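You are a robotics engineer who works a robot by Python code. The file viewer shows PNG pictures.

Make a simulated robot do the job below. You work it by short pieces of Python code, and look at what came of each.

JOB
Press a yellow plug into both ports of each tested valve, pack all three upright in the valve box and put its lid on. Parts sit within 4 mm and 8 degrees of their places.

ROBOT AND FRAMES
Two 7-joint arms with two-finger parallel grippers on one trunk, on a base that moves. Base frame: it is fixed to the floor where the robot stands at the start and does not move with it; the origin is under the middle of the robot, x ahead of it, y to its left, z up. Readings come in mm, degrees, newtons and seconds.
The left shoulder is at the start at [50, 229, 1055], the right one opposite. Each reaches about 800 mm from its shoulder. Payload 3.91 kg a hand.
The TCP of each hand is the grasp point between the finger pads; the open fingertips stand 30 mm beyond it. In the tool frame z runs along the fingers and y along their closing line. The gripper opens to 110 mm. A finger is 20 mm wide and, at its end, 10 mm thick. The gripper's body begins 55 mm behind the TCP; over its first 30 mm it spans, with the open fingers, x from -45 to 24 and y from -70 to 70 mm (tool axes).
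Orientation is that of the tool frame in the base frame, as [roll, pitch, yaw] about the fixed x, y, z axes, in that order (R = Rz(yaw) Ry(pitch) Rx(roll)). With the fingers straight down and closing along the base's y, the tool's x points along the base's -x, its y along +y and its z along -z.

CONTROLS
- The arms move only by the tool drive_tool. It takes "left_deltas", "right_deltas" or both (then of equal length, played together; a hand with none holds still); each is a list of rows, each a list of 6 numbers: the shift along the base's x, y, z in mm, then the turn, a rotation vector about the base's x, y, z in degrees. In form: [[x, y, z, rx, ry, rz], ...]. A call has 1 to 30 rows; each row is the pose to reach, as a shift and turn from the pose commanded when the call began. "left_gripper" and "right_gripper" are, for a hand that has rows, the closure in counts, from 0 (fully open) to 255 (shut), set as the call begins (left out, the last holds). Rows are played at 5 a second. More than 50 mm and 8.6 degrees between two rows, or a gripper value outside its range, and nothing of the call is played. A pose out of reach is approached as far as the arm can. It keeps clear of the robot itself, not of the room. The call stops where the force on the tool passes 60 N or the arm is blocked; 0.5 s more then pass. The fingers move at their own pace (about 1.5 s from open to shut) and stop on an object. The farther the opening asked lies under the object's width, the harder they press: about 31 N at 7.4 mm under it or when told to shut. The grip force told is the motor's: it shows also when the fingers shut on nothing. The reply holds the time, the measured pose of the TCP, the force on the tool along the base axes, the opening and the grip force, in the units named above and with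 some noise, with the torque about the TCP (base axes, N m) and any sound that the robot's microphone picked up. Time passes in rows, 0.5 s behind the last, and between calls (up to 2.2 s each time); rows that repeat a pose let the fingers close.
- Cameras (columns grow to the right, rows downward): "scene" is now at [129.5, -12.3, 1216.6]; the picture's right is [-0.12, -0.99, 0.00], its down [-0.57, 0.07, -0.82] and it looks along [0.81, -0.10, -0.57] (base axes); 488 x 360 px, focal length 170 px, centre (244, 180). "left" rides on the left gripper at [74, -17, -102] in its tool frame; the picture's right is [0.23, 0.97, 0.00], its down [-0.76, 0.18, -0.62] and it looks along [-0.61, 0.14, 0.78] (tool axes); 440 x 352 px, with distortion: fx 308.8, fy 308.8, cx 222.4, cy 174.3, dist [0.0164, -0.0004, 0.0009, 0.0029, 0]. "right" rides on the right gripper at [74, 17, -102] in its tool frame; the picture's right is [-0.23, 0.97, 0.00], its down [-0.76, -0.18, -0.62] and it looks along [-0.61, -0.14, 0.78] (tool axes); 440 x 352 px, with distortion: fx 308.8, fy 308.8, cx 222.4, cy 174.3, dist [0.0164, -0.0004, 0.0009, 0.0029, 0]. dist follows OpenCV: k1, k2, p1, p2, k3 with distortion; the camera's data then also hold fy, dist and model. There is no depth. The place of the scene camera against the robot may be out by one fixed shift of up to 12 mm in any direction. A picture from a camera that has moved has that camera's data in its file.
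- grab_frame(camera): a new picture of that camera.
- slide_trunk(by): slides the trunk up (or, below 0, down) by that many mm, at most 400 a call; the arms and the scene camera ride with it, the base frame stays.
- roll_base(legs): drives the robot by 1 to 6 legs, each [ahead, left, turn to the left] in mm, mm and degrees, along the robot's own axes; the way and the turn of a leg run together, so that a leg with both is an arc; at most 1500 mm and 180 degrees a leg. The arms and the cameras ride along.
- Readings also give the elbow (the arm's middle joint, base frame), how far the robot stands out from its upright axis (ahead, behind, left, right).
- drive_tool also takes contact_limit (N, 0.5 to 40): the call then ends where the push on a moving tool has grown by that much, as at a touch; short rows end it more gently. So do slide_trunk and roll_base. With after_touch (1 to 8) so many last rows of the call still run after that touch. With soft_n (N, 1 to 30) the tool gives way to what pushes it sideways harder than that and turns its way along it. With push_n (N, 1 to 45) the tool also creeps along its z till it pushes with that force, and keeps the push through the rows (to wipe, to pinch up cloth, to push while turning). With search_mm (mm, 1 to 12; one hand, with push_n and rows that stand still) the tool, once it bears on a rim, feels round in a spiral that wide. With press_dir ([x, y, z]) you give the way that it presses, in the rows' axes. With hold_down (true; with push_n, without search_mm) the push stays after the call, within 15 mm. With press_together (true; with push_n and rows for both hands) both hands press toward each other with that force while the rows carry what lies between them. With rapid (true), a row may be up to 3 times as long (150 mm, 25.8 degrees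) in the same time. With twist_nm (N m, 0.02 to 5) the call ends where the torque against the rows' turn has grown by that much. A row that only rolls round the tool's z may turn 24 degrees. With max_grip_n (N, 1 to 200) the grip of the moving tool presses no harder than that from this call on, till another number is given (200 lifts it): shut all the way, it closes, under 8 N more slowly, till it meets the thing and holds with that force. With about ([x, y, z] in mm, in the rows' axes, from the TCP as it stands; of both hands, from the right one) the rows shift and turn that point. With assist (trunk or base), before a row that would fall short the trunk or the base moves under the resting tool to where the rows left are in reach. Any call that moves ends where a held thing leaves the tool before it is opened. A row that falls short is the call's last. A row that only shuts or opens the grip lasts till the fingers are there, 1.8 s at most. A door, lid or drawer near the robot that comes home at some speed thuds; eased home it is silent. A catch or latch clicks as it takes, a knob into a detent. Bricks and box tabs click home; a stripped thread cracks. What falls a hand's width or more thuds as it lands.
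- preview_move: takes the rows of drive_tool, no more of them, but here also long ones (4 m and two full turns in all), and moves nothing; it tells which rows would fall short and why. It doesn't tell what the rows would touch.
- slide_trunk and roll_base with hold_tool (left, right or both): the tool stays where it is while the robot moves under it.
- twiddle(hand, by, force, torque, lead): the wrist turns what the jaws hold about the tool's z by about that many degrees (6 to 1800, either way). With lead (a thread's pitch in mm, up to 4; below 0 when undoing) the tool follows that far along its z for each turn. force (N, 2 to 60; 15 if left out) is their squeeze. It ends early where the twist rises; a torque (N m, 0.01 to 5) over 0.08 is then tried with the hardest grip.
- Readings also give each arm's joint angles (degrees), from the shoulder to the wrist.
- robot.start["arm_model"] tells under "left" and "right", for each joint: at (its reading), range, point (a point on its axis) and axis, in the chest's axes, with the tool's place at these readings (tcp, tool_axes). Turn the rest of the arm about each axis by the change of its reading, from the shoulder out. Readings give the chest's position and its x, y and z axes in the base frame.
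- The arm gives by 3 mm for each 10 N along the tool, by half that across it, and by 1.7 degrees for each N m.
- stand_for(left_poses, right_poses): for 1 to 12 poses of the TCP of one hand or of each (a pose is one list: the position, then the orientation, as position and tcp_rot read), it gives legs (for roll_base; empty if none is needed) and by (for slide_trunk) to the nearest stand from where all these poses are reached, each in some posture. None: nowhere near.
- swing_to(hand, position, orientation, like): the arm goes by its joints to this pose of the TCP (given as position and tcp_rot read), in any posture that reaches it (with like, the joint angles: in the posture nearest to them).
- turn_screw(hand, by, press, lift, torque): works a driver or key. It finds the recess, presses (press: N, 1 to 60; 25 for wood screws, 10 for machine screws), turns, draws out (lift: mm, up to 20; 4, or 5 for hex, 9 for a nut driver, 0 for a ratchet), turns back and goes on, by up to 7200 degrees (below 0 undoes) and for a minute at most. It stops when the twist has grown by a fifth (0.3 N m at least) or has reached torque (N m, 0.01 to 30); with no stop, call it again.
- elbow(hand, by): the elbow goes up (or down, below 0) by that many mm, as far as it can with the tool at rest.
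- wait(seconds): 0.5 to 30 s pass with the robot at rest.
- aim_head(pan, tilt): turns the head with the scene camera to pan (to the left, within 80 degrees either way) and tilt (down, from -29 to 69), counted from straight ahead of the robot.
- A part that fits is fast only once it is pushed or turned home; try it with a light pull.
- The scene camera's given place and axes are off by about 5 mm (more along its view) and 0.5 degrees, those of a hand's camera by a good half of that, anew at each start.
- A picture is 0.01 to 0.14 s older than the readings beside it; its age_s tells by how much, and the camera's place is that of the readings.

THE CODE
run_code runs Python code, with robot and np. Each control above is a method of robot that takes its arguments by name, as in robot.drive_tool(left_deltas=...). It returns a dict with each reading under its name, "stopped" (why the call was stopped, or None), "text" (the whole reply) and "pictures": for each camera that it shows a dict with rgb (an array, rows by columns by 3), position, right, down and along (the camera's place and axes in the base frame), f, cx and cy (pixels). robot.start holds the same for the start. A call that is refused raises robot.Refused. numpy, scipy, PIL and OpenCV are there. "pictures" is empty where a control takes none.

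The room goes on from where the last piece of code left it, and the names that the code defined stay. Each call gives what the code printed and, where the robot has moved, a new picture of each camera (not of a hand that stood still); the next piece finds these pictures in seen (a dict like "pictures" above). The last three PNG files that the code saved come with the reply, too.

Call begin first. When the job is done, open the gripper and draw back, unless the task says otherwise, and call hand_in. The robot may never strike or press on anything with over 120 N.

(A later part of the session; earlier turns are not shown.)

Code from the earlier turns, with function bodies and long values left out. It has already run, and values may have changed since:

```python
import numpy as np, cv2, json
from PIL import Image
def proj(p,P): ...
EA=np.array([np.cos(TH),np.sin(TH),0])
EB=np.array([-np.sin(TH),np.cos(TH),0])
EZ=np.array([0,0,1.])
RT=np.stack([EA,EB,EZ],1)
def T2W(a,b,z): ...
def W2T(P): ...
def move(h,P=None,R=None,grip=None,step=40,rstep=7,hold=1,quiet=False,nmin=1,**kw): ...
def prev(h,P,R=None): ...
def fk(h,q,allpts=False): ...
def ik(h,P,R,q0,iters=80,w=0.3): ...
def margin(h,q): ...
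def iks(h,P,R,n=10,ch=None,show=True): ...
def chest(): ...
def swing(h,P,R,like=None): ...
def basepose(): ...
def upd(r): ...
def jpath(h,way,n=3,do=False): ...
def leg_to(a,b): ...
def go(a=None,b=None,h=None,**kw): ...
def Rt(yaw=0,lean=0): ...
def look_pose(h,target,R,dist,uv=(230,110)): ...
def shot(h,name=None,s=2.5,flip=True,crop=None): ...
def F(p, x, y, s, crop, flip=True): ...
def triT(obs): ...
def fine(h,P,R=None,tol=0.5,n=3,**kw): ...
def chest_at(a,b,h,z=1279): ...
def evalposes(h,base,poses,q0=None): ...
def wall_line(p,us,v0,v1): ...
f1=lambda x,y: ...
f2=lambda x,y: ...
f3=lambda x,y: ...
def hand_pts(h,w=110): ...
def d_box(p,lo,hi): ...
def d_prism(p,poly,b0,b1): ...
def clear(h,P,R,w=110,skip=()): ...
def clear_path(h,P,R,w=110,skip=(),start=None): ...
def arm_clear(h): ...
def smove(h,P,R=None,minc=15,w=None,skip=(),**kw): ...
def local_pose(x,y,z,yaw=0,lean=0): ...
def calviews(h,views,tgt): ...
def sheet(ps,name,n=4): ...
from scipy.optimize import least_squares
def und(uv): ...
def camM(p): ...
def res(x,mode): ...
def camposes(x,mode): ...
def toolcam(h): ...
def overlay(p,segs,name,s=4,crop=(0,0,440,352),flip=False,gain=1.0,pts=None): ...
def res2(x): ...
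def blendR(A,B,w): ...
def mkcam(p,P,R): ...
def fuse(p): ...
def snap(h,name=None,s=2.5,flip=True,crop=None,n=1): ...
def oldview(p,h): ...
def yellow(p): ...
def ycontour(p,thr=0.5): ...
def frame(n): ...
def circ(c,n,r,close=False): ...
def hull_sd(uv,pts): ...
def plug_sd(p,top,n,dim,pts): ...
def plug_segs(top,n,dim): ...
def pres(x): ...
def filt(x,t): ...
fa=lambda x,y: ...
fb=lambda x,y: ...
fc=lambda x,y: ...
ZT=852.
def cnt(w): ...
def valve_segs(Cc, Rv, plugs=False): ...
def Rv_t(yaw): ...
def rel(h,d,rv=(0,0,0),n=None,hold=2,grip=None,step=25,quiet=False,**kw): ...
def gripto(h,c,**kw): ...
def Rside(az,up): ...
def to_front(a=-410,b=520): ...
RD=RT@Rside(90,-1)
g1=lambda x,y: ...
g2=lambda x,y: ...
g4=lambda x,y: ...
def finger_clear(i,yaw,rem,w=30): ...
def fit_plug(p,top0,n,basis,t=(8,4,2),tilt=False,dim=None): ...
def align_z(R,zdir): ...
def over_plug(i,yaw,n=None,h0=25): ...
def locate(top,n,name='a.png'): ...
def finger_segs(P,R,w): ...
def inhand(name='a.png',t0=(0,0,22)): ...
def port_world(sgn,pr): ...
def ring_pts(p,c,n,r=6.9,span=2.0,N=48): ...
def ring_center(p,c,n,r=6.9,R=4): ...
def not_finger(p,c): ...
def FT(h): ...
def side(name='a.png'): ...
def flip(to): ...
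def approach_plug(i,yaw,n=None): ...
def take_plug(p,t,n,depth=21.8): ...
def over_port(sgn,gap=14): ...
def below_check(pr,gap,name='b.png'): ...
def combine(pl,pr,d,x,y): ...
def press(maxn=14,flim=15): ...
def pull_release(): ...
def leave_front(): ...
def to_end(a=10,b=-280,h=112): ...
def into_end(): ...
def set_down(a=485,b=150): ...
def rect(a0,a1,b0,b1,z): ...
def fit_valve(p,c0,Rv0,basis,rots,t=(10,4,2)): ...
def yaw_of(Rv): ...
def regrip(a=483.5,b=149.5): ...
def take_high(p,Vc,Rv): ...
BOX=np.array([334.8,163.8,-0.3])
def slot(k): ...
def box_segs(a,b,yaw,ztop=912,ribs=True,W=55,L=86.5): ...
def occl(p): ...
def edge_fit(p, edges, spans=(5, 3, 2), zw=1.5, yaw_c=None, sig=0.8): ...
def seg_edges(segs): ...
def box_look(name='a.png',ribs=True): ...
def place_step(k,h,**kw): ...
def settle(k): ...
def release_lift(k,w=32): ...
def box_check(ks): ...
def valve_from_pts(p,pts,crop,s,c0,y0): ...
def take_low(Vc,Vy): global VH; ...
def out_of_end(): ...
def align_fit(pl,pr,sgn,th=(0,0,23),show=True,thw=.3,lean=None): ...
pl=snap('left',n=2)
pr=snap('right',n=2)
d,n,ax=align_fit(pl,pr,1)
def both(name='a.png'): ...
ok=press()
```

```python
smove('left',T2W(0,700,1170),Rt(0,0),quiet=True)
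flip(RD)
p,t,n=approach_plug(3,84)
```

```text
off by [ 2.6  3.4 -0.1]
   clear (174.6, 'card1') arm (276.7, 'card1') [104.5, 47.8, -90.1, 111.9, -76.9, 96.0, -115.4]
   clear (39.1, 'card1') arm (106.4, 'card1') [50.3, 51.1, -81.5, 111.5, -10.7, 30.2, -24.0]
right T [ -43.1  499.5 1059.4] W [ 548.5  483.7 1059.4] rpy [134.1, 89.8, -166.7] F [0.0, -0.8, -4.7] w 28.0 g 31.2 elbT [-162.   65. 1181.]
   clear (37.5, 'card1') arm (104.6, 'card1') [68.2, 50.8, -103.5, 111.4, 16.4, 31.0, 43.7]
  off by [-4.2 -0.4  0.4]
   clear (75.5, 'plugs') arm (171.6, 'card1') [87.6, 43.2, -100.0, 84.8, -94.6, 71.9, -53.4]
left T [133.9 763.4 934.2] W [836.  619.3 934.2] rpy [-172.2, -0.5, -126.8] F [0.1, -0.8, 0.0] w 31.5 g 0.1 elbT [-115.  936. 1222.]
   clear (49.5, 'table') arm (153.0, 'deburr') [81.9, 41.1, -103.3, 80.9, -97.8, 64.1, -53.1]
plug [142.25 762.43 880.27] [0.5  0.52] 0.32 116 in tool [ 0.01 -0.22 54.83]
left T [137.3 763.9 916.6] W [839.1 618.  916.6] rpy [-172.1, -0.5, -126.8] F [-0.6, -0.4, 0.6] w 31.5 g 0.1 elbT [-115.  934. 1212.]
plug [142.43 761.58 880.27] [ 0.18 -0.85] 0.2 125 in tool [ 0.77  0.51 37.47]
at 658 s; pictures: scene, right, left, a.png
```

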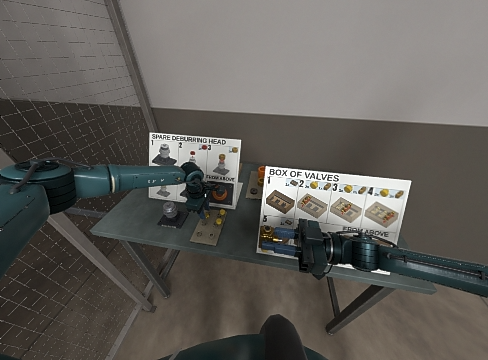

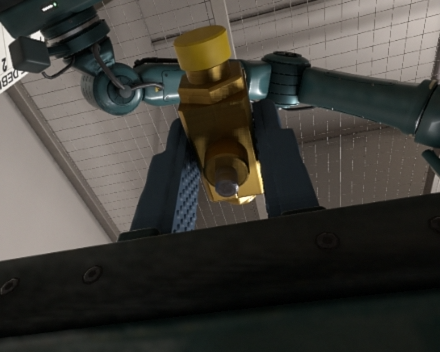

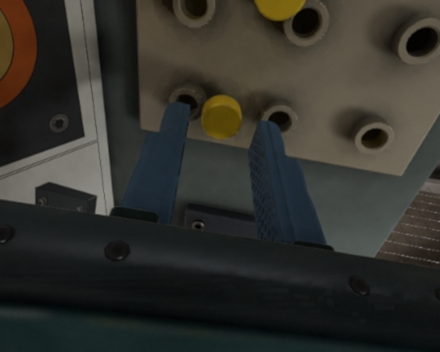

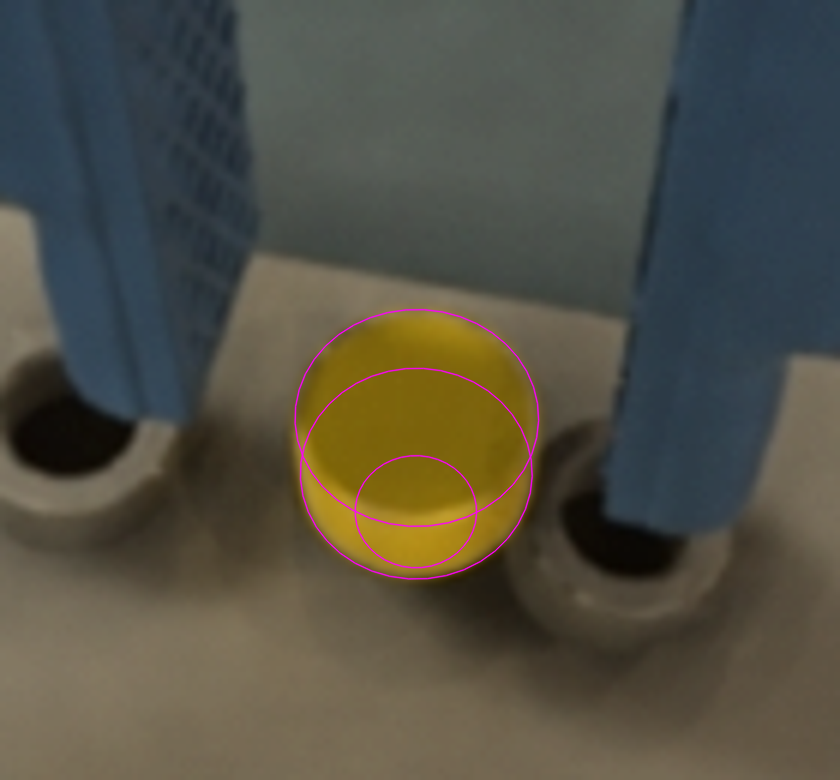

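```python
n3=EZ+(n/n[2]-EZ)*0.38; n3/=np.linalg.norm(n3)
R=align_z(Rt(84,0),-n3)
move('left',t+n3*37,R,hold=2)
p,t=locate(t,n)
p,th=take_plug(p,t,n3,22.6)
pl,pr=over_port(-1,12)
d,n,ax=align_fit(pl,pr,-1,th=(0,0,22.8),thw=.7)
tc=below_check(pr,-d[2])
```

```text
left T [141.2 760.5 918.3] W [840.7 613.  918.3] rpy [-177.4, -0.5, -127.2] F [-0.7, -0.3, 1.2] w 31.5 g 0.1 elbT [-103.  917. 1213.]
plug [142.8  762.07 880.27] [0.37 0.5 ] 0.2 124 in tool [-1.74  1.08 37.61]
left T [140.9 761.4 903.2] W [840.9 614.  903.2] rpy [-177.3, -0.4, -127.3] F [0.1, -0.2, -0.6] w 31.5 g 0.1 elbT [-102.  912. 1203.]
left T [141.  761.5 902.9] W [841.1 614.  902.9] rpy [-177.3, -0.4, -127.3] F [-0.4, -0.8, -0.6] w 19.8 g 31.1 elbT [-102.  914. 1204.]
left T [138.2 762.  943.7] W [838.9 615.9 943.7] rpy [-177.3, -0.4, -127.3] F [0.2, -1.4, 0.8] w 19.8 g 31.0 elbT [-110.  926. 1223.]
in hand [-2.63  0.   27.13] [-2.63  5.13] 0.1806053588902543 104
   clear (30.4, 'plugs') arm (220.3, 'card1') [99.3, 47.8, -97.0, 110.0, -84.3, 87.5, -117.9]
[ -43.02  519.98 1096.42] [-0.  0.  1.]
  off by [ 4.7  2.  -4. ]
   clear (139.2, 'card1') arm (294.0, 'card1') [109.8, 22.8, -87.4, 106.8, -69.5, 94.3, -94.8]
left T [ -44.5  518.5 1150.1] W [ 557.1  500.8 1150.1] rpy [-179.9, 0.0, 149.2] F [0.9, -0.6, 0.2] w 19.5 g 31.4 elbT [ -69.  820. 1344.]
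   clear (181.4, 'card1') arm (258.0, 'card1') [105.5, 16.8, -91.9, 106.3, -75.1, 88.3, -91.0]
plug in hand [-0.3  0.  23.8] lean in hand 2.3 lean (a,b) [-2.22 -0.13] port in hand [-36.71   0.18  20.28] npts [32] res 0.12
port - tip (a,b,z) [ -1.12   1.36 -11.08]
at 671 s; pictures: scene, left, a.png, b.png
```

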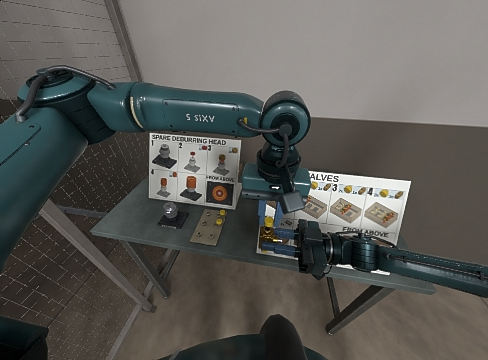

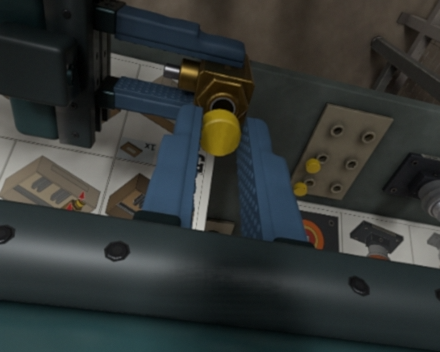

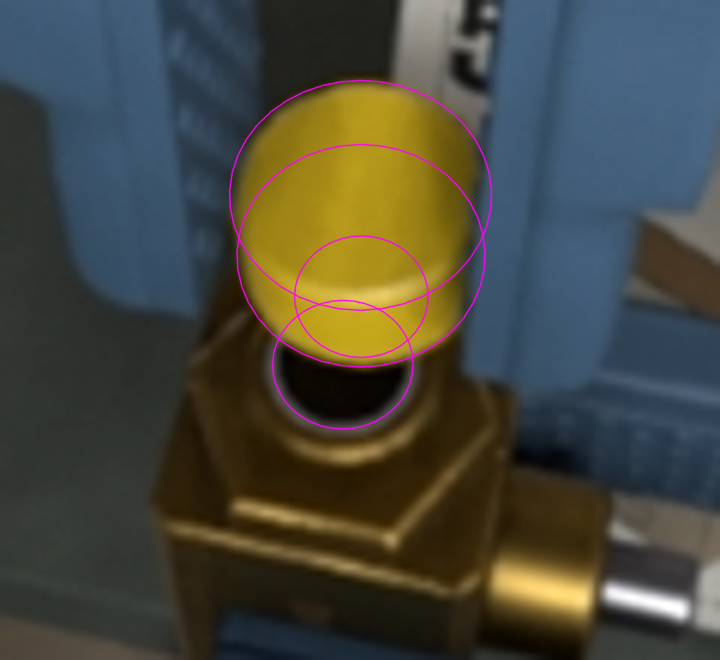

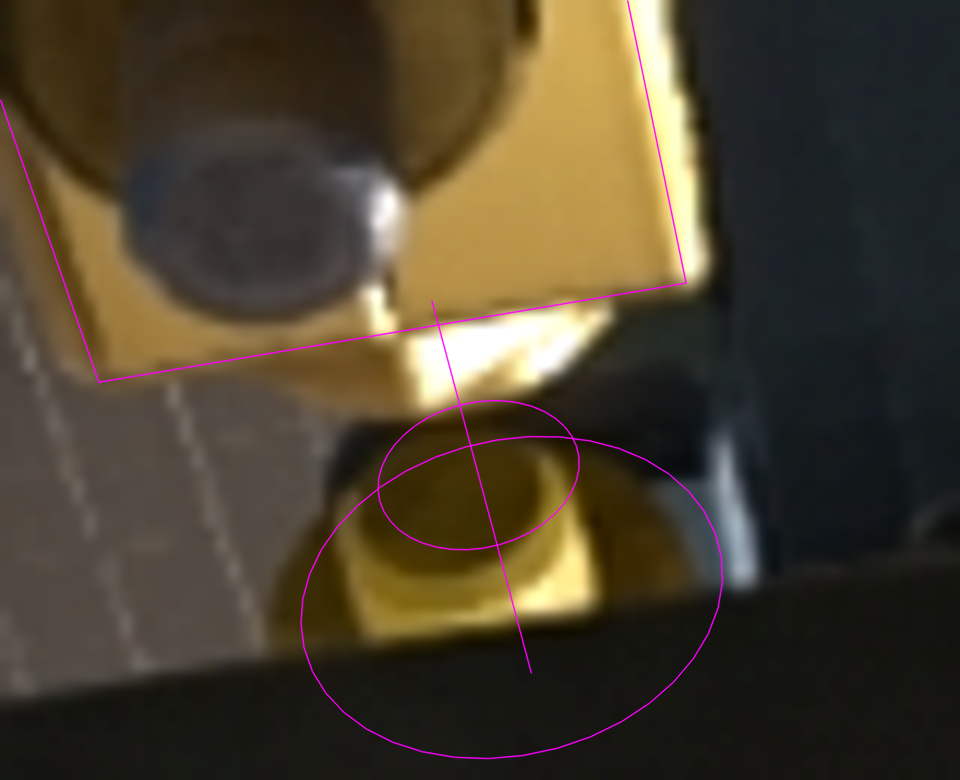

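```python
d2=combine(pl,pr,d,452,497)
rel('left',d2+ax*3.5)
pl=snap('left',n=2); pr=snap('right',n=2); d,n,ax=align_fit(pl,pr,-1,th=(-0.3,0,23.8),thw=.7); below_check(pr,3.5);
```

```text
port - tip (a,b,z) [ -1.22   1.35 -10.92] res 0.02
left T [ -45.5  520.  1144.3] W [ 557.   502.6 1144.3] rpy [180.0, 0.0, 148.9] F [-0.5, 0.2, -0.2] w 19.5 g 31.1 elbT [ -68.  821. 1340.]
plug in hand [-0.6  -0.   24.25] lean in hand 1.9 lean (a,b) [-1.9  -0.16] port in hand [-36.64   0.18  20.33] npts [22] res 0.1
port - tip (a,b,z) [ 0.02  0.64 -5.14]
at 673 s; pictures: scene, left, a.png, b.png
```

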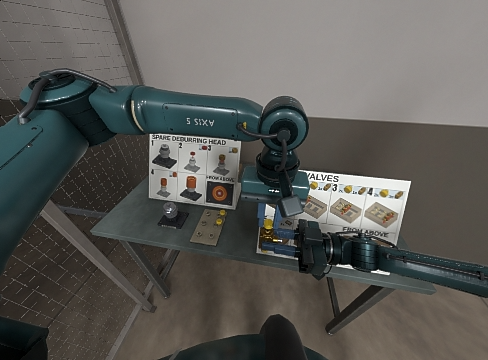

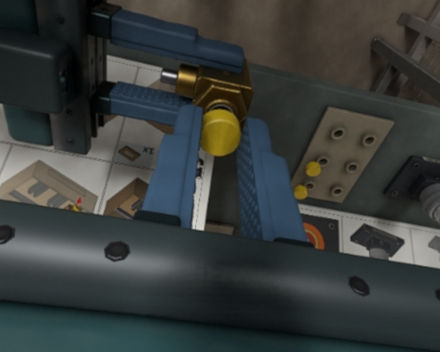

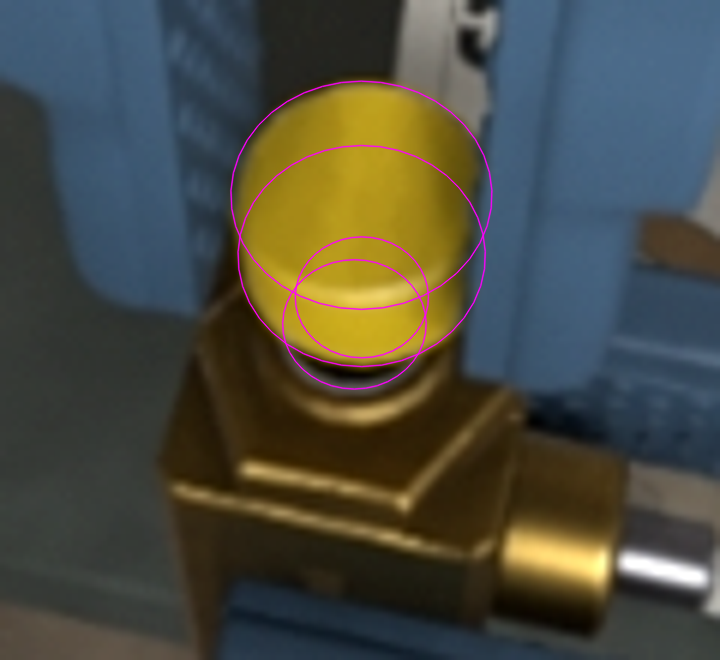

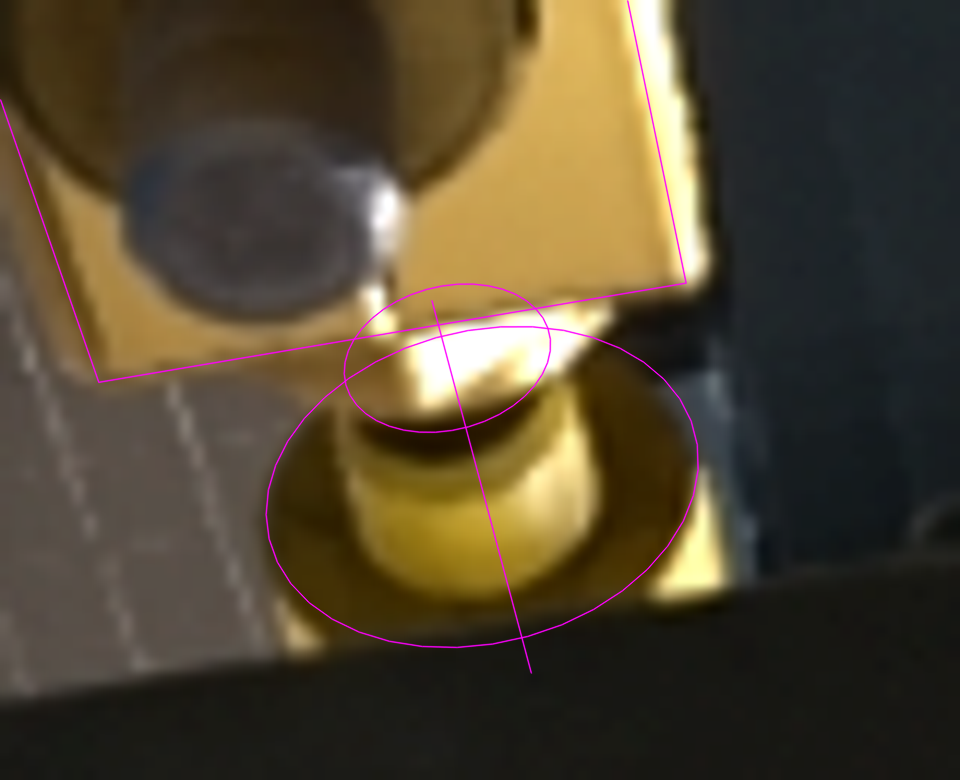

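```python
d2=combine(pl,pr,d,446,388)
rel('left',d2+ax*1.0,quiet=True)
ok=press(); print(ok)
if ok: pull_release()
side();
```

```text
port - tip (a,b,z) [-0.24  0.62 -4.77] res 0.07
2 [ 0.   0.9 -0.4] [ 0.2 -0.1 -4.3] 19.3
4 [0.  0.1 0.3] [-0.2 -0.1 -5.6] 19.3
6 [0.1 1.6 1.9] [-1.2 -1.7 -7. ] 19.3
8 [-0.7  1.6  4.5] [-0.1 -0.9 -9. ] 19.3
10 [-0.5  1.3  5.7] [  0.5  -1.2 -10.4] 19.3
12 [-0.4  1.8  7.7] [  0.2  -1.1 -11.8] 19.3
  >> heard: snap
14 [0.1 1.1 6.2] [ 0.1 -1.5 -9.9] 19.6
16 [-1.4  1.9  6.7] [  1.   -2.3 -10.1] 19.6
18 [-1.6  3.1  9.5] [  1.2  -3.8 -13.1] 19.6
20 [-1.2  2.3 11.4] [  1.7  -2.2 -16.5] 19.6
22 [ 0.1  3.  15.2] [  0.8  -2.9 -19.6] 19.6
True
pull [-1.4  1.4 -3.2] [ 1.5 -1.5 -1.8]
push [-1.7  1.3  9.4]
left T [ -45.7  521.8 1129.5] W [ 557.8  504.2 1129.5] rpy [-179.6, 0.1, 149.1] F [0.6, 0.1, 0.1] w 31.5 g 0.1 elbT [ -68.  821. 1331.]
left T [ -46.6  519.9 1166.8] W [ 556.   503.  1166.8] rpy [-179.6, 0.0, 149.1] F [0.3, 0.0, -0.5] w 31.5 g 0.0 elbT [ -72.  821. 1353.]
at 693 s; pictures: scene, left, a.png
```

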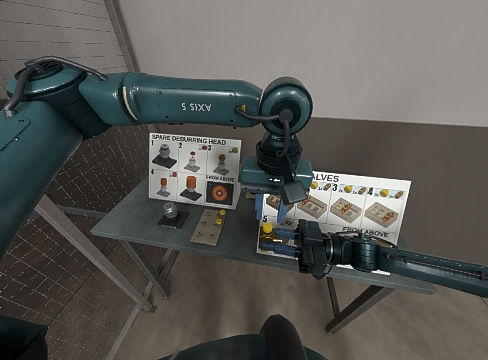

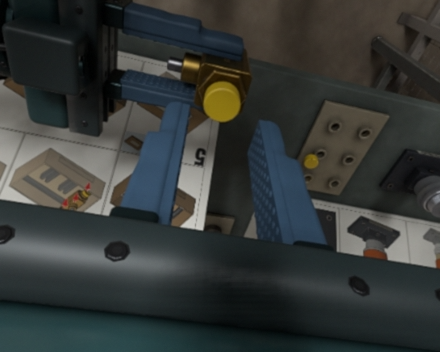

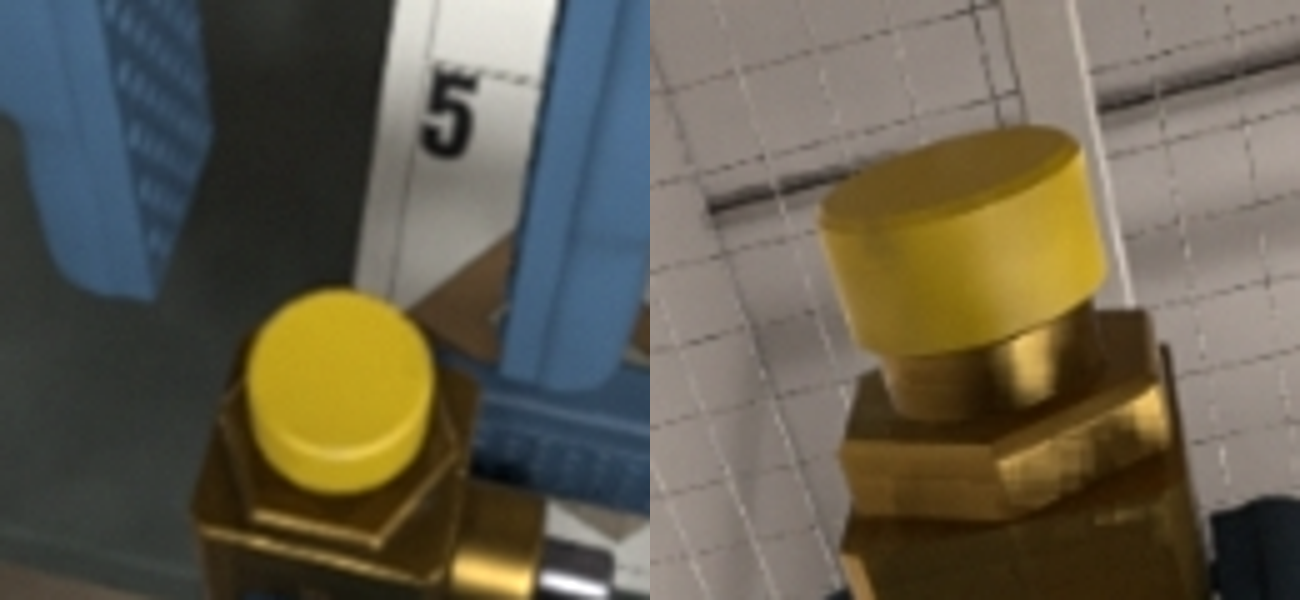

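```python
leave_front(); to_end(); into_end()
set_down()
p,Vc,Rv=regrip()
```

```text
off by [-0.6 -0.9  3.3]
   clear (193.4, 'card1') arm (315.4, 'card1') [111.7, 36.3, -86.4, 107.9, -67.9, 100.0, -106.1]
  off by [-0.4  4.  -0.3]
   clear (212.1, 'card1') arm (360.1, 'card1') [112.6, 54.3, -85.4, 112.9, -72.9, 103.1, -119.3]
   clear (37.6, 'card1') arm (107.5, 'card1') [49.3, 51.4, -80.9, 111.6, -10.6, 30.9, -24.6]
right T [ -43.9  501.6 1058.9] W [ 548.9  486.  1058.9] rpy [-51.6, -89.8, -69.3] F [-0.4, -1.1, -5.0] w 28.0 g 31.1 elbT [-226.   74. 1083.]
   clear (42.1, 'card1') arm (104.9, 'card1') [33.3, 47.0, -60.6, 110.9, -35.2, 35.4, -94.2]
   clear (78.6, 'card1') arm (254.2, 'card1') [99.8, 38.9, -85.0, 115.7, -78.0, 96.5, -57.0]
right T [   6.   321.  1229.7] W [ 499.   305.3 1229.7] rpy [180.0, 5.3, 149.3] F [-0.3, -0.6, -3.7] w 28.0 g 30.8 elbT [-150.   69. 1332.]
  off by [-1.6  3.  -0.3]
   clear (159.0, 'card1') arm (298.9, 'card1') [107.0, 48.8, -81.4, 109.8, -76.6, 103.6, -116.9]
base [-347.5 -262.3    0. ] [-103.4, -10.8, -30.8] [456.0, 295.0, 531.0, 514.0]
base [-347.  -262.1  111.7] [-102.3, -15.4, 80.9] [456.0, 295.0, 531.0, 514.0]
base [  10.6 -296.4  111.7] [184.7, -226.2, 80.8] [456.0, 295.0, 531.0, 514.0]
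base [   9.5 -280.4  112. ] [193.6, -215.7, 81.2] [457.0, 295.0, 532.0, 513.0]
   clear (80.0, 'card1') arm (105.1, 'wall') [105.0, 75.5, -78.7, 105.8, -78.8, 113.8, -125.1]
   clear (78.3, 'card1') arm (52.6, 'wall') [97.1, 96.2, -82.2, 110.6, -85.4, 103.7, -118.0]
right T [ 389.8  171.8 1022.3] W [ 751.7  -19.8 1022.3] rpy [-179.9, -0.2, 168.8] F [0.7, 0.0, -4.4] w 28.0 g 30.9 elbT [ 510. -100. 1257.]
   clear (77.0, 'box') arm (38.5, 'wall') [88.4, 106.5, -97.4, 112.1, -92.8, 81.7, -82.1]
  off by [-4.6  3.3 -2.3]
   clear (58.5, 'box') arm (35.5, 'wall') [83.6, 111.3, -106.1, 100.4, -92.0, 67.8, -78.9]
   clear (12.0, 'table') arm (36.9, 'wall') [80.2, 104.9, -116.2, 93.6, -89.9, 54.3, -80.1]
right T [488.5 149.4 885.8] W [824.9 -89.7 885.8] rpy [180.0, 0.2, 149.3] F [1.4, -0.2, 1.8] w 28.0 g 31.0 elbT [ 507.  -89. 1258.]
right T [488.4 149.3 885.8] W [824.7 -89.7 885.8] rpy [180.0, 0.2, 149.3] F [0.5, -0.4, -0.2] w 49.6 g 0.0 elbT [ 507.  -89. 1258.]
right T [488.4 150.4 946.5] W [825.3 -88.7 946.5] rpy [180.0, 0.2, 149.3] F [-0.2, 0.6, 0.5] w 49.6 g 0.0 elbT [ 510. -119. 1268.]
   clear (64.9, 'wall') arm (33.7, 'wall') [79.4, 113.6, -96.3, 103.4, -89.2, 73.6, -78.3]
   clear (63.0, 'table') arm (35.8, 'wall') [76.6, 109.9, -104.5, 98.9, -89.7, 62.5, -79.8]
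valve fit [6.08 2.17 0.09] 0.38 179
[489.58 151.67 867.  ] 0.0894768437878604
at 744 s; pictures: scene, right, left, a.png
```

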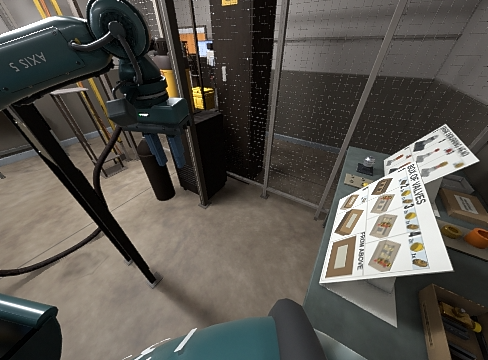

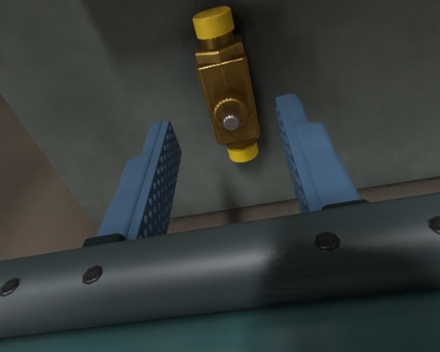

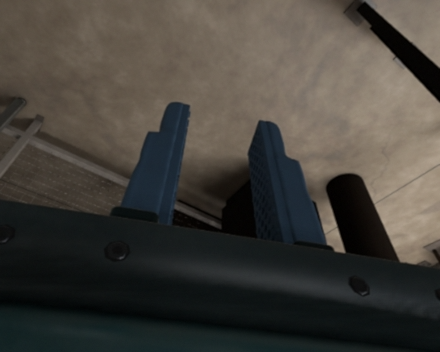

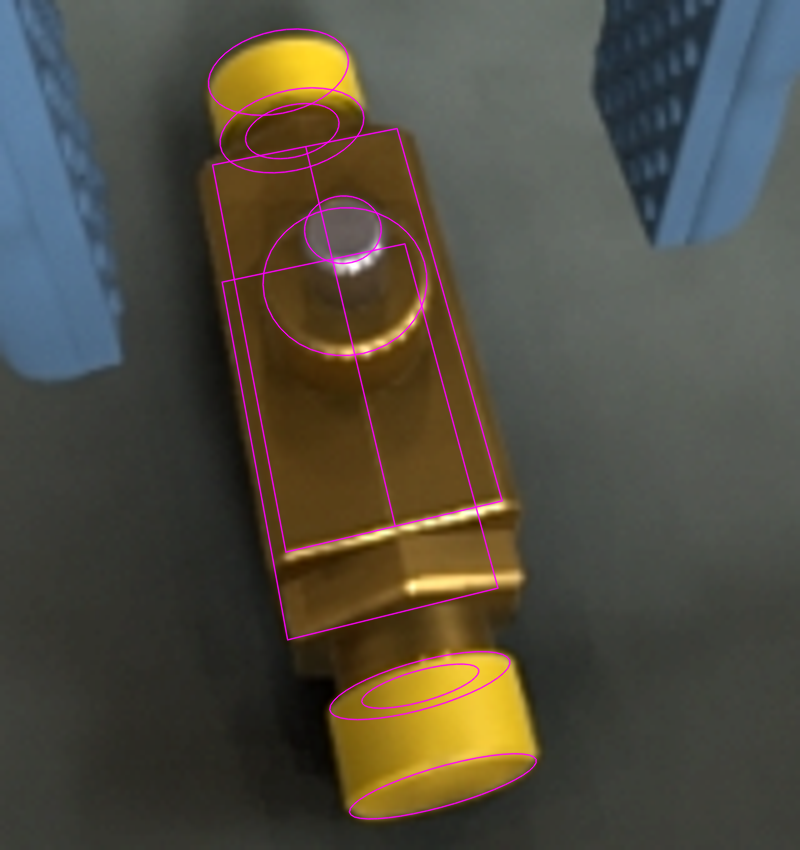

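```python
VHc,VHR=take_high(p,Vc,Rv)
smove('right',slot(0)+[0,0,33+75],Rt(BOX[2],0),hold=3,quiet=True)
place_step(0,48,contact_limit=4); place_step(0,28,contact_limit=4); place_step(0,18,contact_limit=4)
p,x=box_look(); print('valve - slot',(p['P']+p['R']@VHc-slot(0)-x[:3])@RT)
```

```text
right T [488.9 152.7 901.5] W [826.9 -87.  901.5] rpy [-180.0, 0.1, 149.2] F [0.0, -0.9, -0.3] w 49.6 g 0.0 elbT [ 508.  -88. 1266.]
right T [488.9 152.4 901.5] W [826.8 -87.3 901.5] rpy [-180.0, 0.1, 149.2] F [0.1, -0.1, -0.4] w 27.5 g 31.1 elbT [ 507.  -90. 1267.]
right T [487.3 152.7 985.5] W [825.6 -86.2 985.5] rpy [-180.0, 0.1, 149.2] F [0.6, -0.2, -4.6] w 27.5 g 31.1 elbT [ 514. -127. 1282.]
valve fit [-0.26  0.02  2.84 -0.02] 0.22 215
in hand [-0.26  0.02 35.84]
   clear (35.0, 'box') arm (46.6, 'wall') [70.8, 100.4, -91.2, 117.1, -96.1, 70.2, -50.0]
box shift [ 0.82 -0.16 -0.12] yaw -0.07 0.13 308 tcp [336.61 165.36 976.38]
valve - slot [ 1.    1.78 70.66] tilt [-0.4   0.08]
right T [336.5 163.3 954.1] W [701.6   0.3 954.1] rpy [179.8, 0.0, 148.7] F [0.5, 0.2, -5.1] w 27.5 g 31.1 elbT [ 502.  -60. 1265.]
box shift [ 1.54  0.1  -0.13] yaw -0.05 0.18 319 tcp [336.44 164.05 954.96]
valve - slot [ 0.39  0.36 49.25] tilt [0.06 0.32]
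right T [334.9 162.1 933.2] W [699.6   0.1 933.2] rpy [-180.0, 0.2, 148.7] F [0.1, 0.8, -5.1] w 27.5 g 31.0 elbT [ 498.  -51. 1262.]
box shift [ 0.83  0.17 -0.77] yaw -0.08 0.22 297 tcp [335.06 162.93 932.94]
valve - slot [-0.16 -1.05 27.86] tilt [ 0.23 -0.05]
right T [336.1 164.5 922.9] W [701.9   1.5 922.9] rpy [-179.7, -0.3, 148.8] F [0.7, -0.4, -4.5] w 27.5 g 30.7 elbT [ 496.  -40. 1258.]
box shift [ 1.1   0.3  -0.42] yaw 0.02 0.33 260 tcp [336.23 165.29 922.92]
valve - slot [ 0.43  1.02 17.49]
at 758 s; pictures: scene, right, b.png, a.png
```

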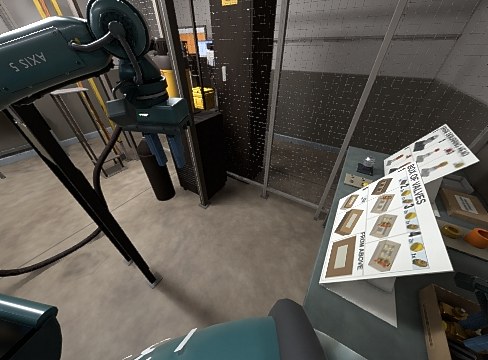

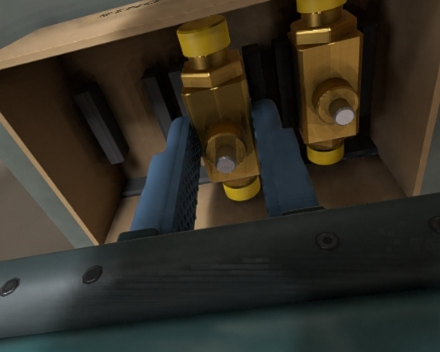

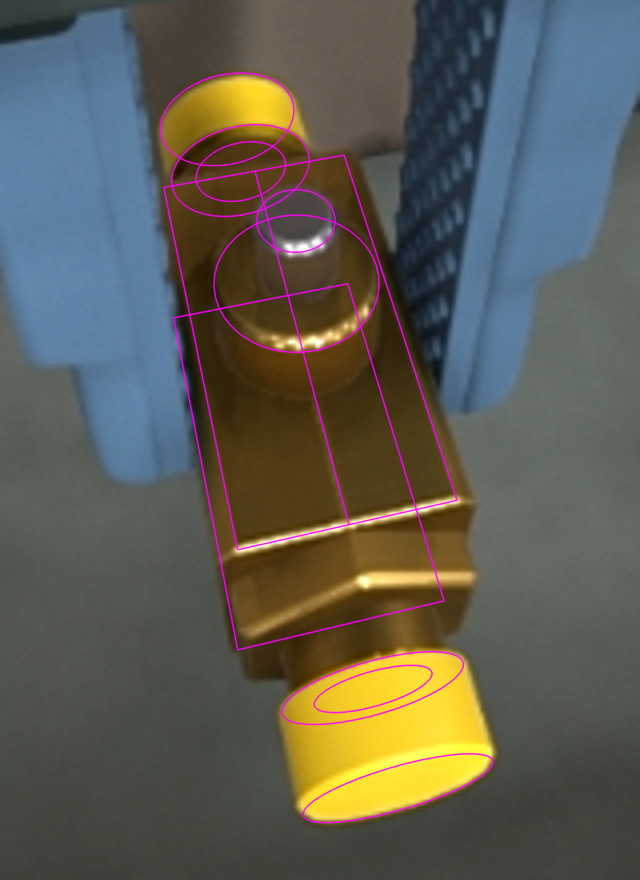

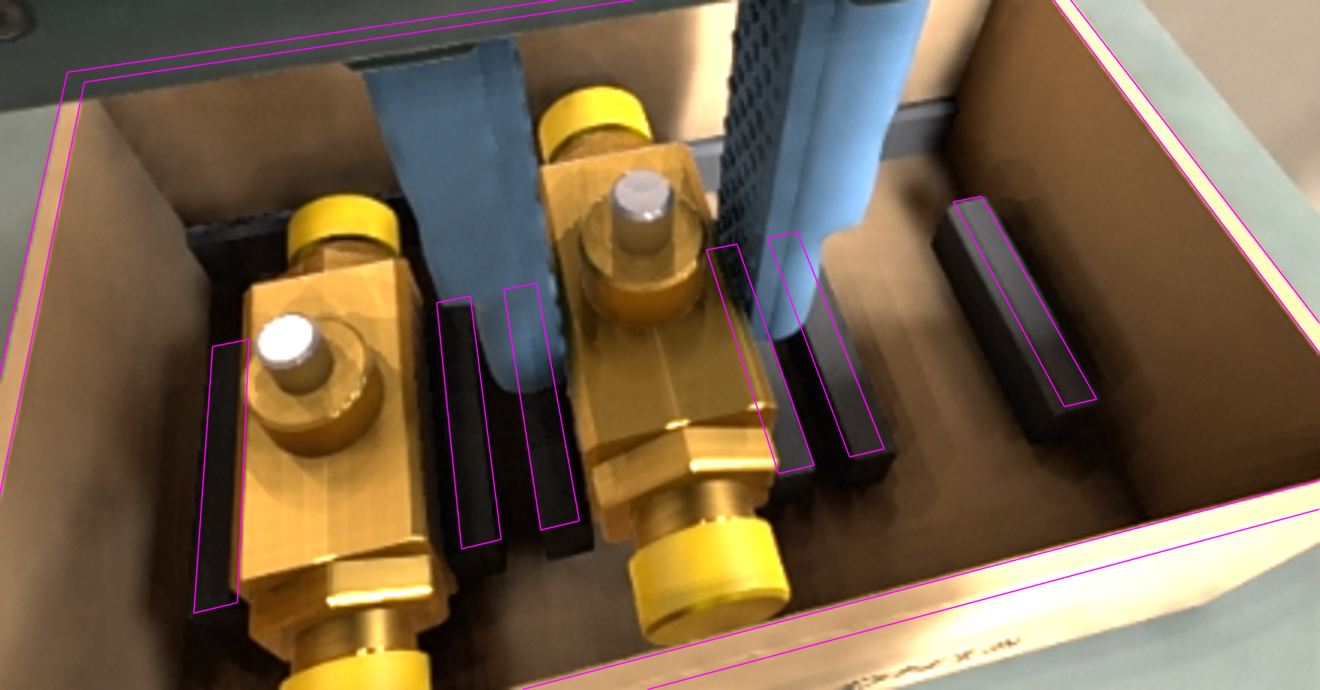

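```python
rel('right',-0.4*EA-0.6*EB-10*EZ,contact_limit=4); print(FT('right'))
settle(0)
```

```text
right T [334.9 162.9 911.9] W [700.    0.8 911.9] rpy [-179.6, -0.3, 148.8] F [-0.6, 0.3, -4.0] w 27.5 g 30.7 elbT [ 493.  -40. 1256.]
[-0.7 -0.1 -4. ]
[334.3 162.8 911.5] [ 0.7  0.9 -4.3]
[334.3 162.4 909. ] [-0.3  0.4 -4.3]
[334.6 162.  909.5] [ 1.1 -0.7 -3.7]
[333.6 162.3 907.2] [-0.2  0.7 -4.8]
[334.2 162.8 906.2] [ 0.   0.  -3.8]
[334.1 163.2 904.7] [-0.4  0.1 -3.7]
[332.5 162.3 903.6] [-0.5 -1.1 -1.5]
box shift [-0.07  0.38 -0.51] yaw 0.03 0.35 200 tcp [333.33 163.12 904.24]
valve - slot [-1.14 -1.24 -1.1 ]
at 766 s; pictures: scene, right, a.png
```

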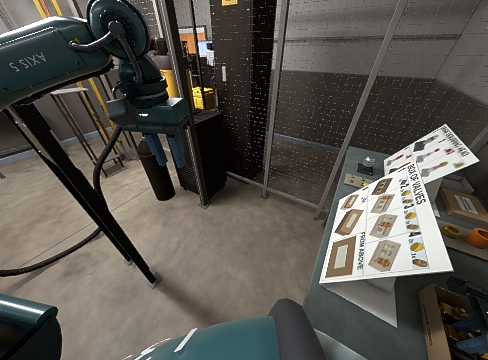

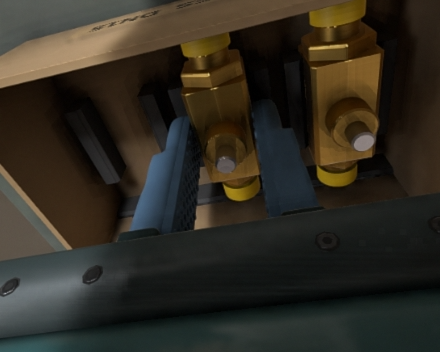

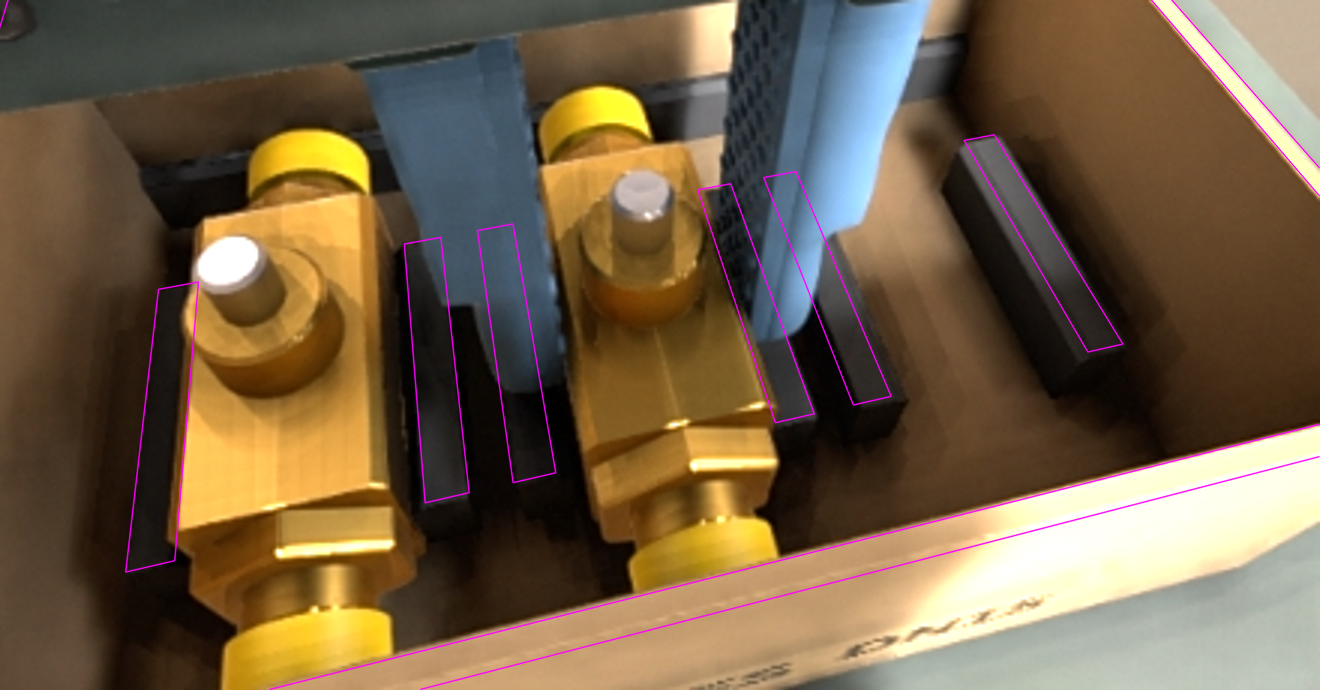

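```python
rel('right',0.9*EA+0.7*EB,quiet=True); rel('right',-1.6*EZ,hold=3)
release_lift(0,34)
gripto('right',0)
box_check([1,0]);
```

```text
right T [334.  162.7 903.8] W [699.2   1.1 903.8] rpy [-179.9, 0.0, 148.8] F [-0.9, 0.9, 1.6] w 27.5 g 31.5 elbT [ 496.  -37. 1254.]
right T [334.4 162.7 904. ] W [699.5   0.9 904. ] rpy [-179.7, 0.0, 148.7] F [0.0, -1.1, 0.0] w 33.7 g 0.1 elbT [ 496.  -37. 1254.]
right T [335.4 161.7 914.8] W [699.8  -0.5 914.8] rpy [-179.7, 0.0, 148.7] F [-0.6, 0.3, 0.6] w 33.7 g 0.1 elbT [ 494.  -41. 1262.]
right T [333.9 160.8 944.5] W [698.1  -0.5 944.5] rpy [-179.7, 0.0, 148.7] F [0.0, -0.8, 0.5] w 33.7 g 0.0 elbT [ 496.  -53. 1266.]
right T [334.5 162.3 988.2] W [699.4   0.5 988.2] rpy [-179.7, 0.0, 148.7] F [-0.5, -0.1, 0.2] w 33.7 g 0.1 elbT [ 502.  -69. 1273.]
right T [334.3 162.2 988.5] W [699.1   0.5 988.5] rpy [-179.7, 0.0, 148.7] F [0.0, 0.7, -0.5] w 109.9 g 0.0 elbT [ 502.  -69. 1273.]
   clear (40.4, 'card1') arm (45.8, 'wall') [69.6, 103.6, -87.9, 115.2, -82.8, 65.2, -59.8]
box [1.34 0.06 0.29] -0.0838712984559448 0.06932190597337363
at 779 s; pictures: scene, right, a.png
```

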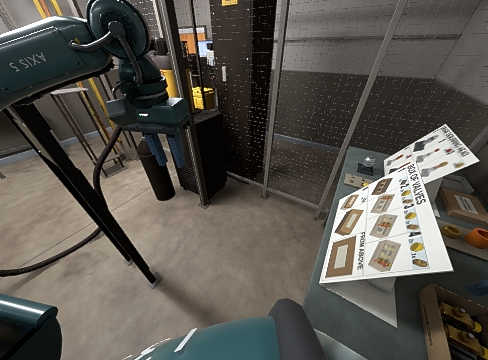

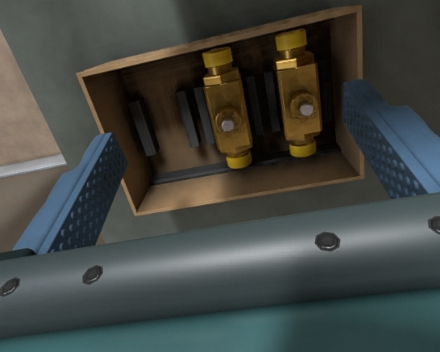

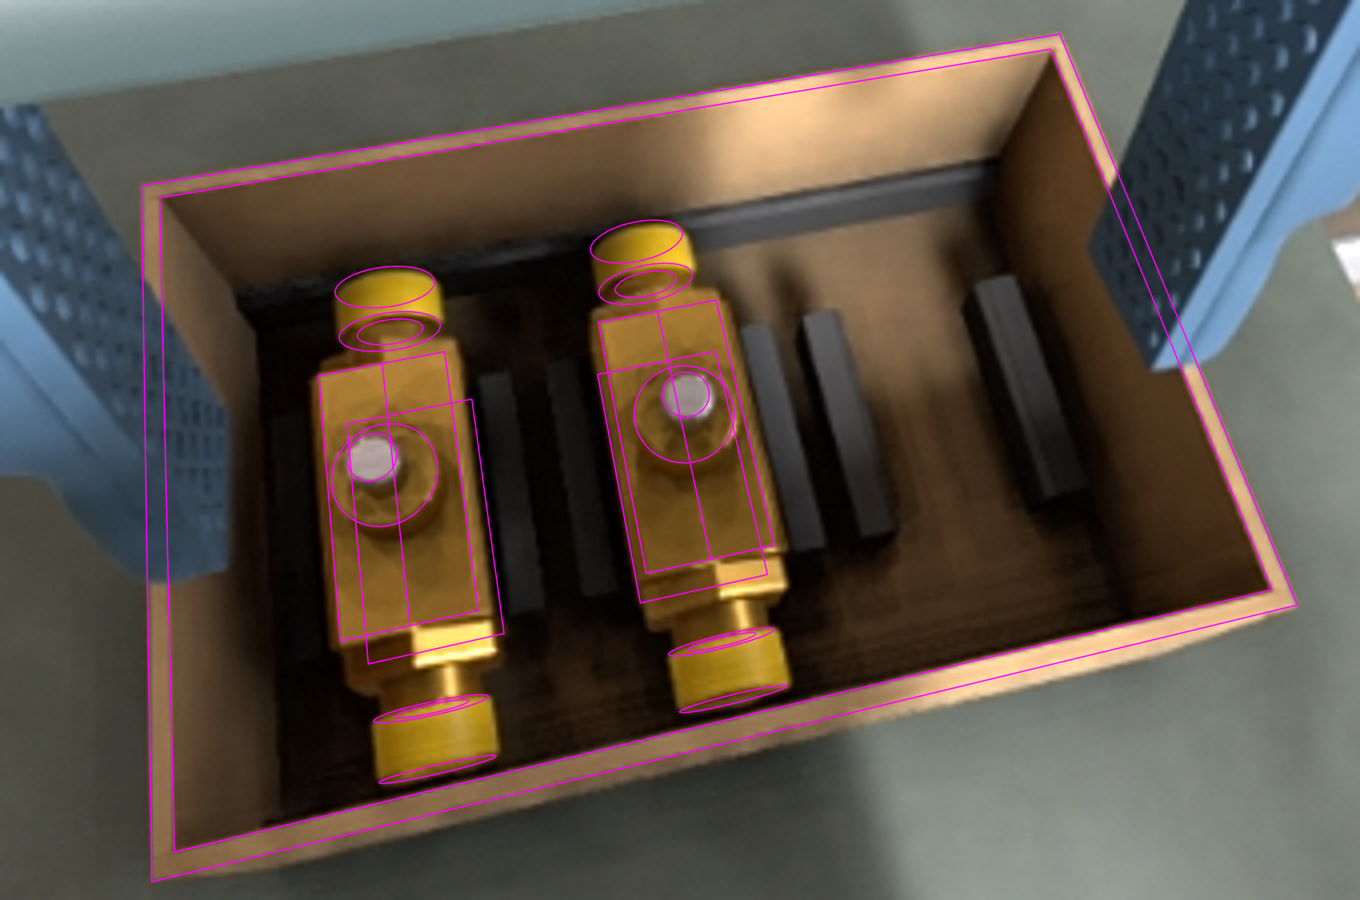

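```python
for z in(890,930,960,1000): print(z,clear('right',T2W(288,370,z),Rt(-42,0),60))
smove('right',T2W(360,300,1000),Rt(-42,0),quiet=True,grip=cnt(60))
smove('right',T2W(298,361,950),Rt(-42,0),hold=3)
p=snap('right',n=3); overlay(p,valve_segs(T2W(288,370,ZT+15),Rv_t(-42)),'a.png',6,(130,0,320,170),True,1.5); print(W2T(p['P']))
```

```text
890 (8.0, 'table')
930 (13.8, 'card1')
960 (14.6, 'card1')
1000 (15.6, 'card1')
   clear (51.1, 'card1') arm (88.7, 'wall') [71.1, 82.0, -80.3, 84.1, -91.2, 80.6, -24.1]
right T [300.9 360.6 948.7] W [772.4 187.9 948.7] rpy [179.9, 0.4, 107.1] F [-0.2, 0.0, -0.1] w 60.4 g 0.0 elbT [ 399.   86. 1211.]
  off by [ 2.3 -1.8 -1.3]
   clear (24.3, 'card1') arm (68.1, 'card1') [71.7, 64.4, -85.0, 66.6, -92.9, 76.5, -23.8]
[300.98 360.86 948.91]
at 783 s; pictures: scene, right, a.png
```

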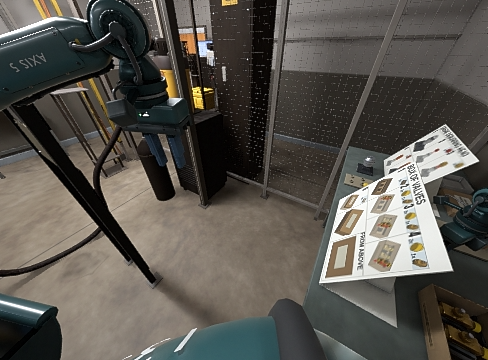

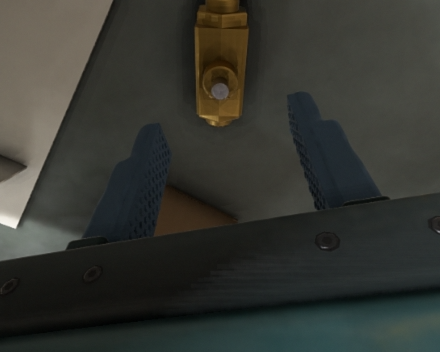

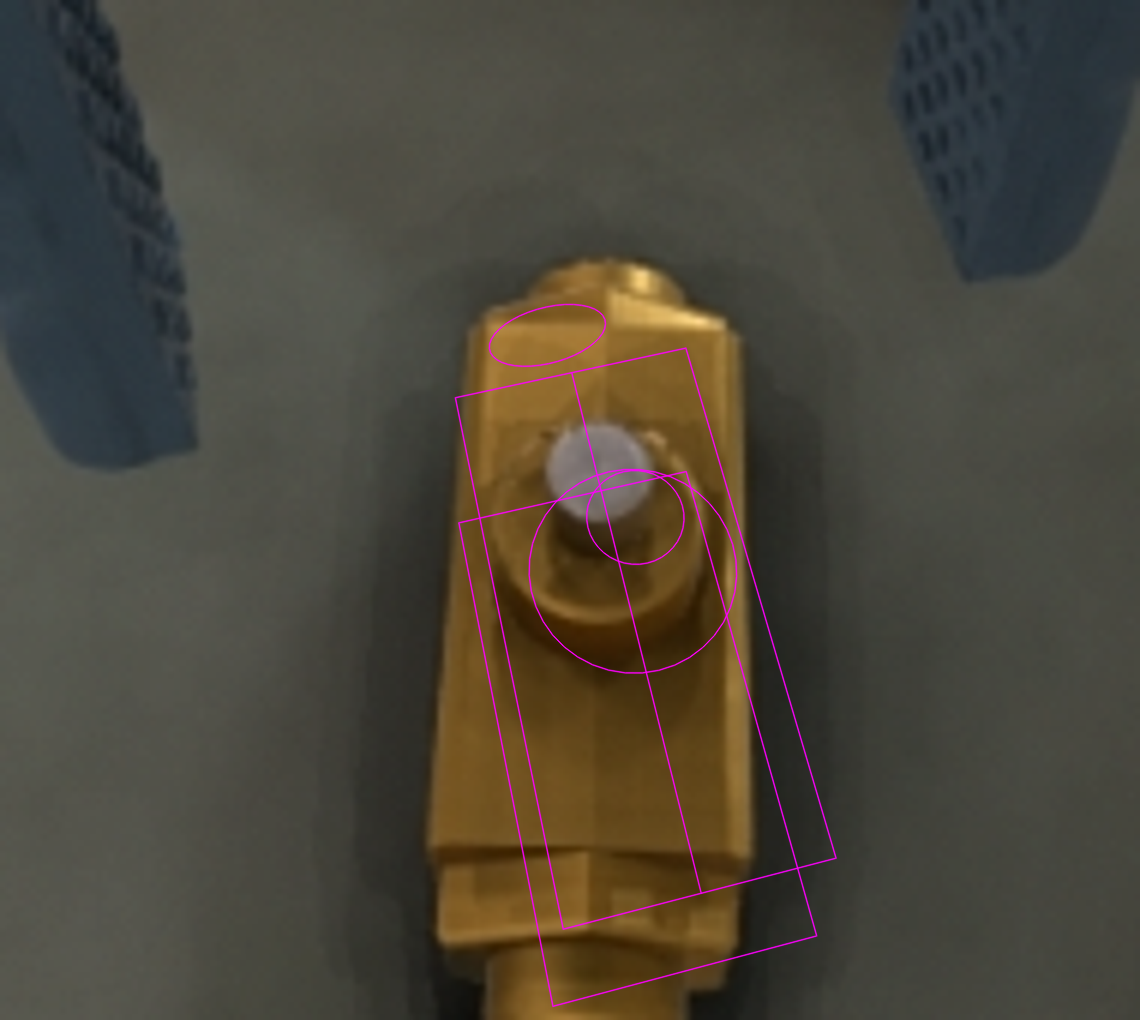

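```python
M3=np.array([(0,0,36),(-24.2,0,15),(24.2,0,15)],float); uv=np.array([F(p,x,y,6,(130,0,320,170))[1:] for x,y in[(599,471),(590,851),(606,323)]])
r=least_squares(lambda x:(proj(p,T2W(x[0],x[1],ZT+15)+M3@Rv_t(x[2]).T)-uv).ravel(),[288,370,-50]); print(r.x,r.fun)
Vc,Vy=T2W(r.x[0],r.x[1],ZT+15),r.x[2]
print(clear('right',Vc+[0,0,20],Rt(Vy),60,('table',)))
tc=take_low(Vc,Vy)
```

```text
[292.69 368.31 -57.03] [-0.1   0.29  0.03  0.5   0.09 -1.09]
(29.6, 'card1')
  off by [-2.8  0.4  1.6]
   clear (27.2, 'card1') arm (56.8, 'card1') [69.9, 61.2, -84.8, 62.7, -92.9, 74.4, -9.6]
[291.39 367.75 930.72]
right T [291.7 369.4 886. ] W [769.  200.2 886. ] rpy [180.0, 0.0, 92.2] F [-0.4, -0.1, 0.0] w 60.4 g 0.1 elbT [ 373.   98. 1181.]
right T [291.6 369.4 886. ] W [768.9 200.2 886. ] rpy [-179.9, 0.0, 92.2] F [-0.9, -0.6, -0.1] w 27.7 g 31.0 elbT [ 373.   98. 1181.]
right T [295.  370.6 967.1] W [772.5 199.5 967.1] rpy [-179.9, 0.0, 92.2] F [-1.3, -0.2, -4.3] w 27.7 g 31.0 elbT [ 394.   93. 1213.]
at 791 s; pictures: scene, right, a.png, b.png
```

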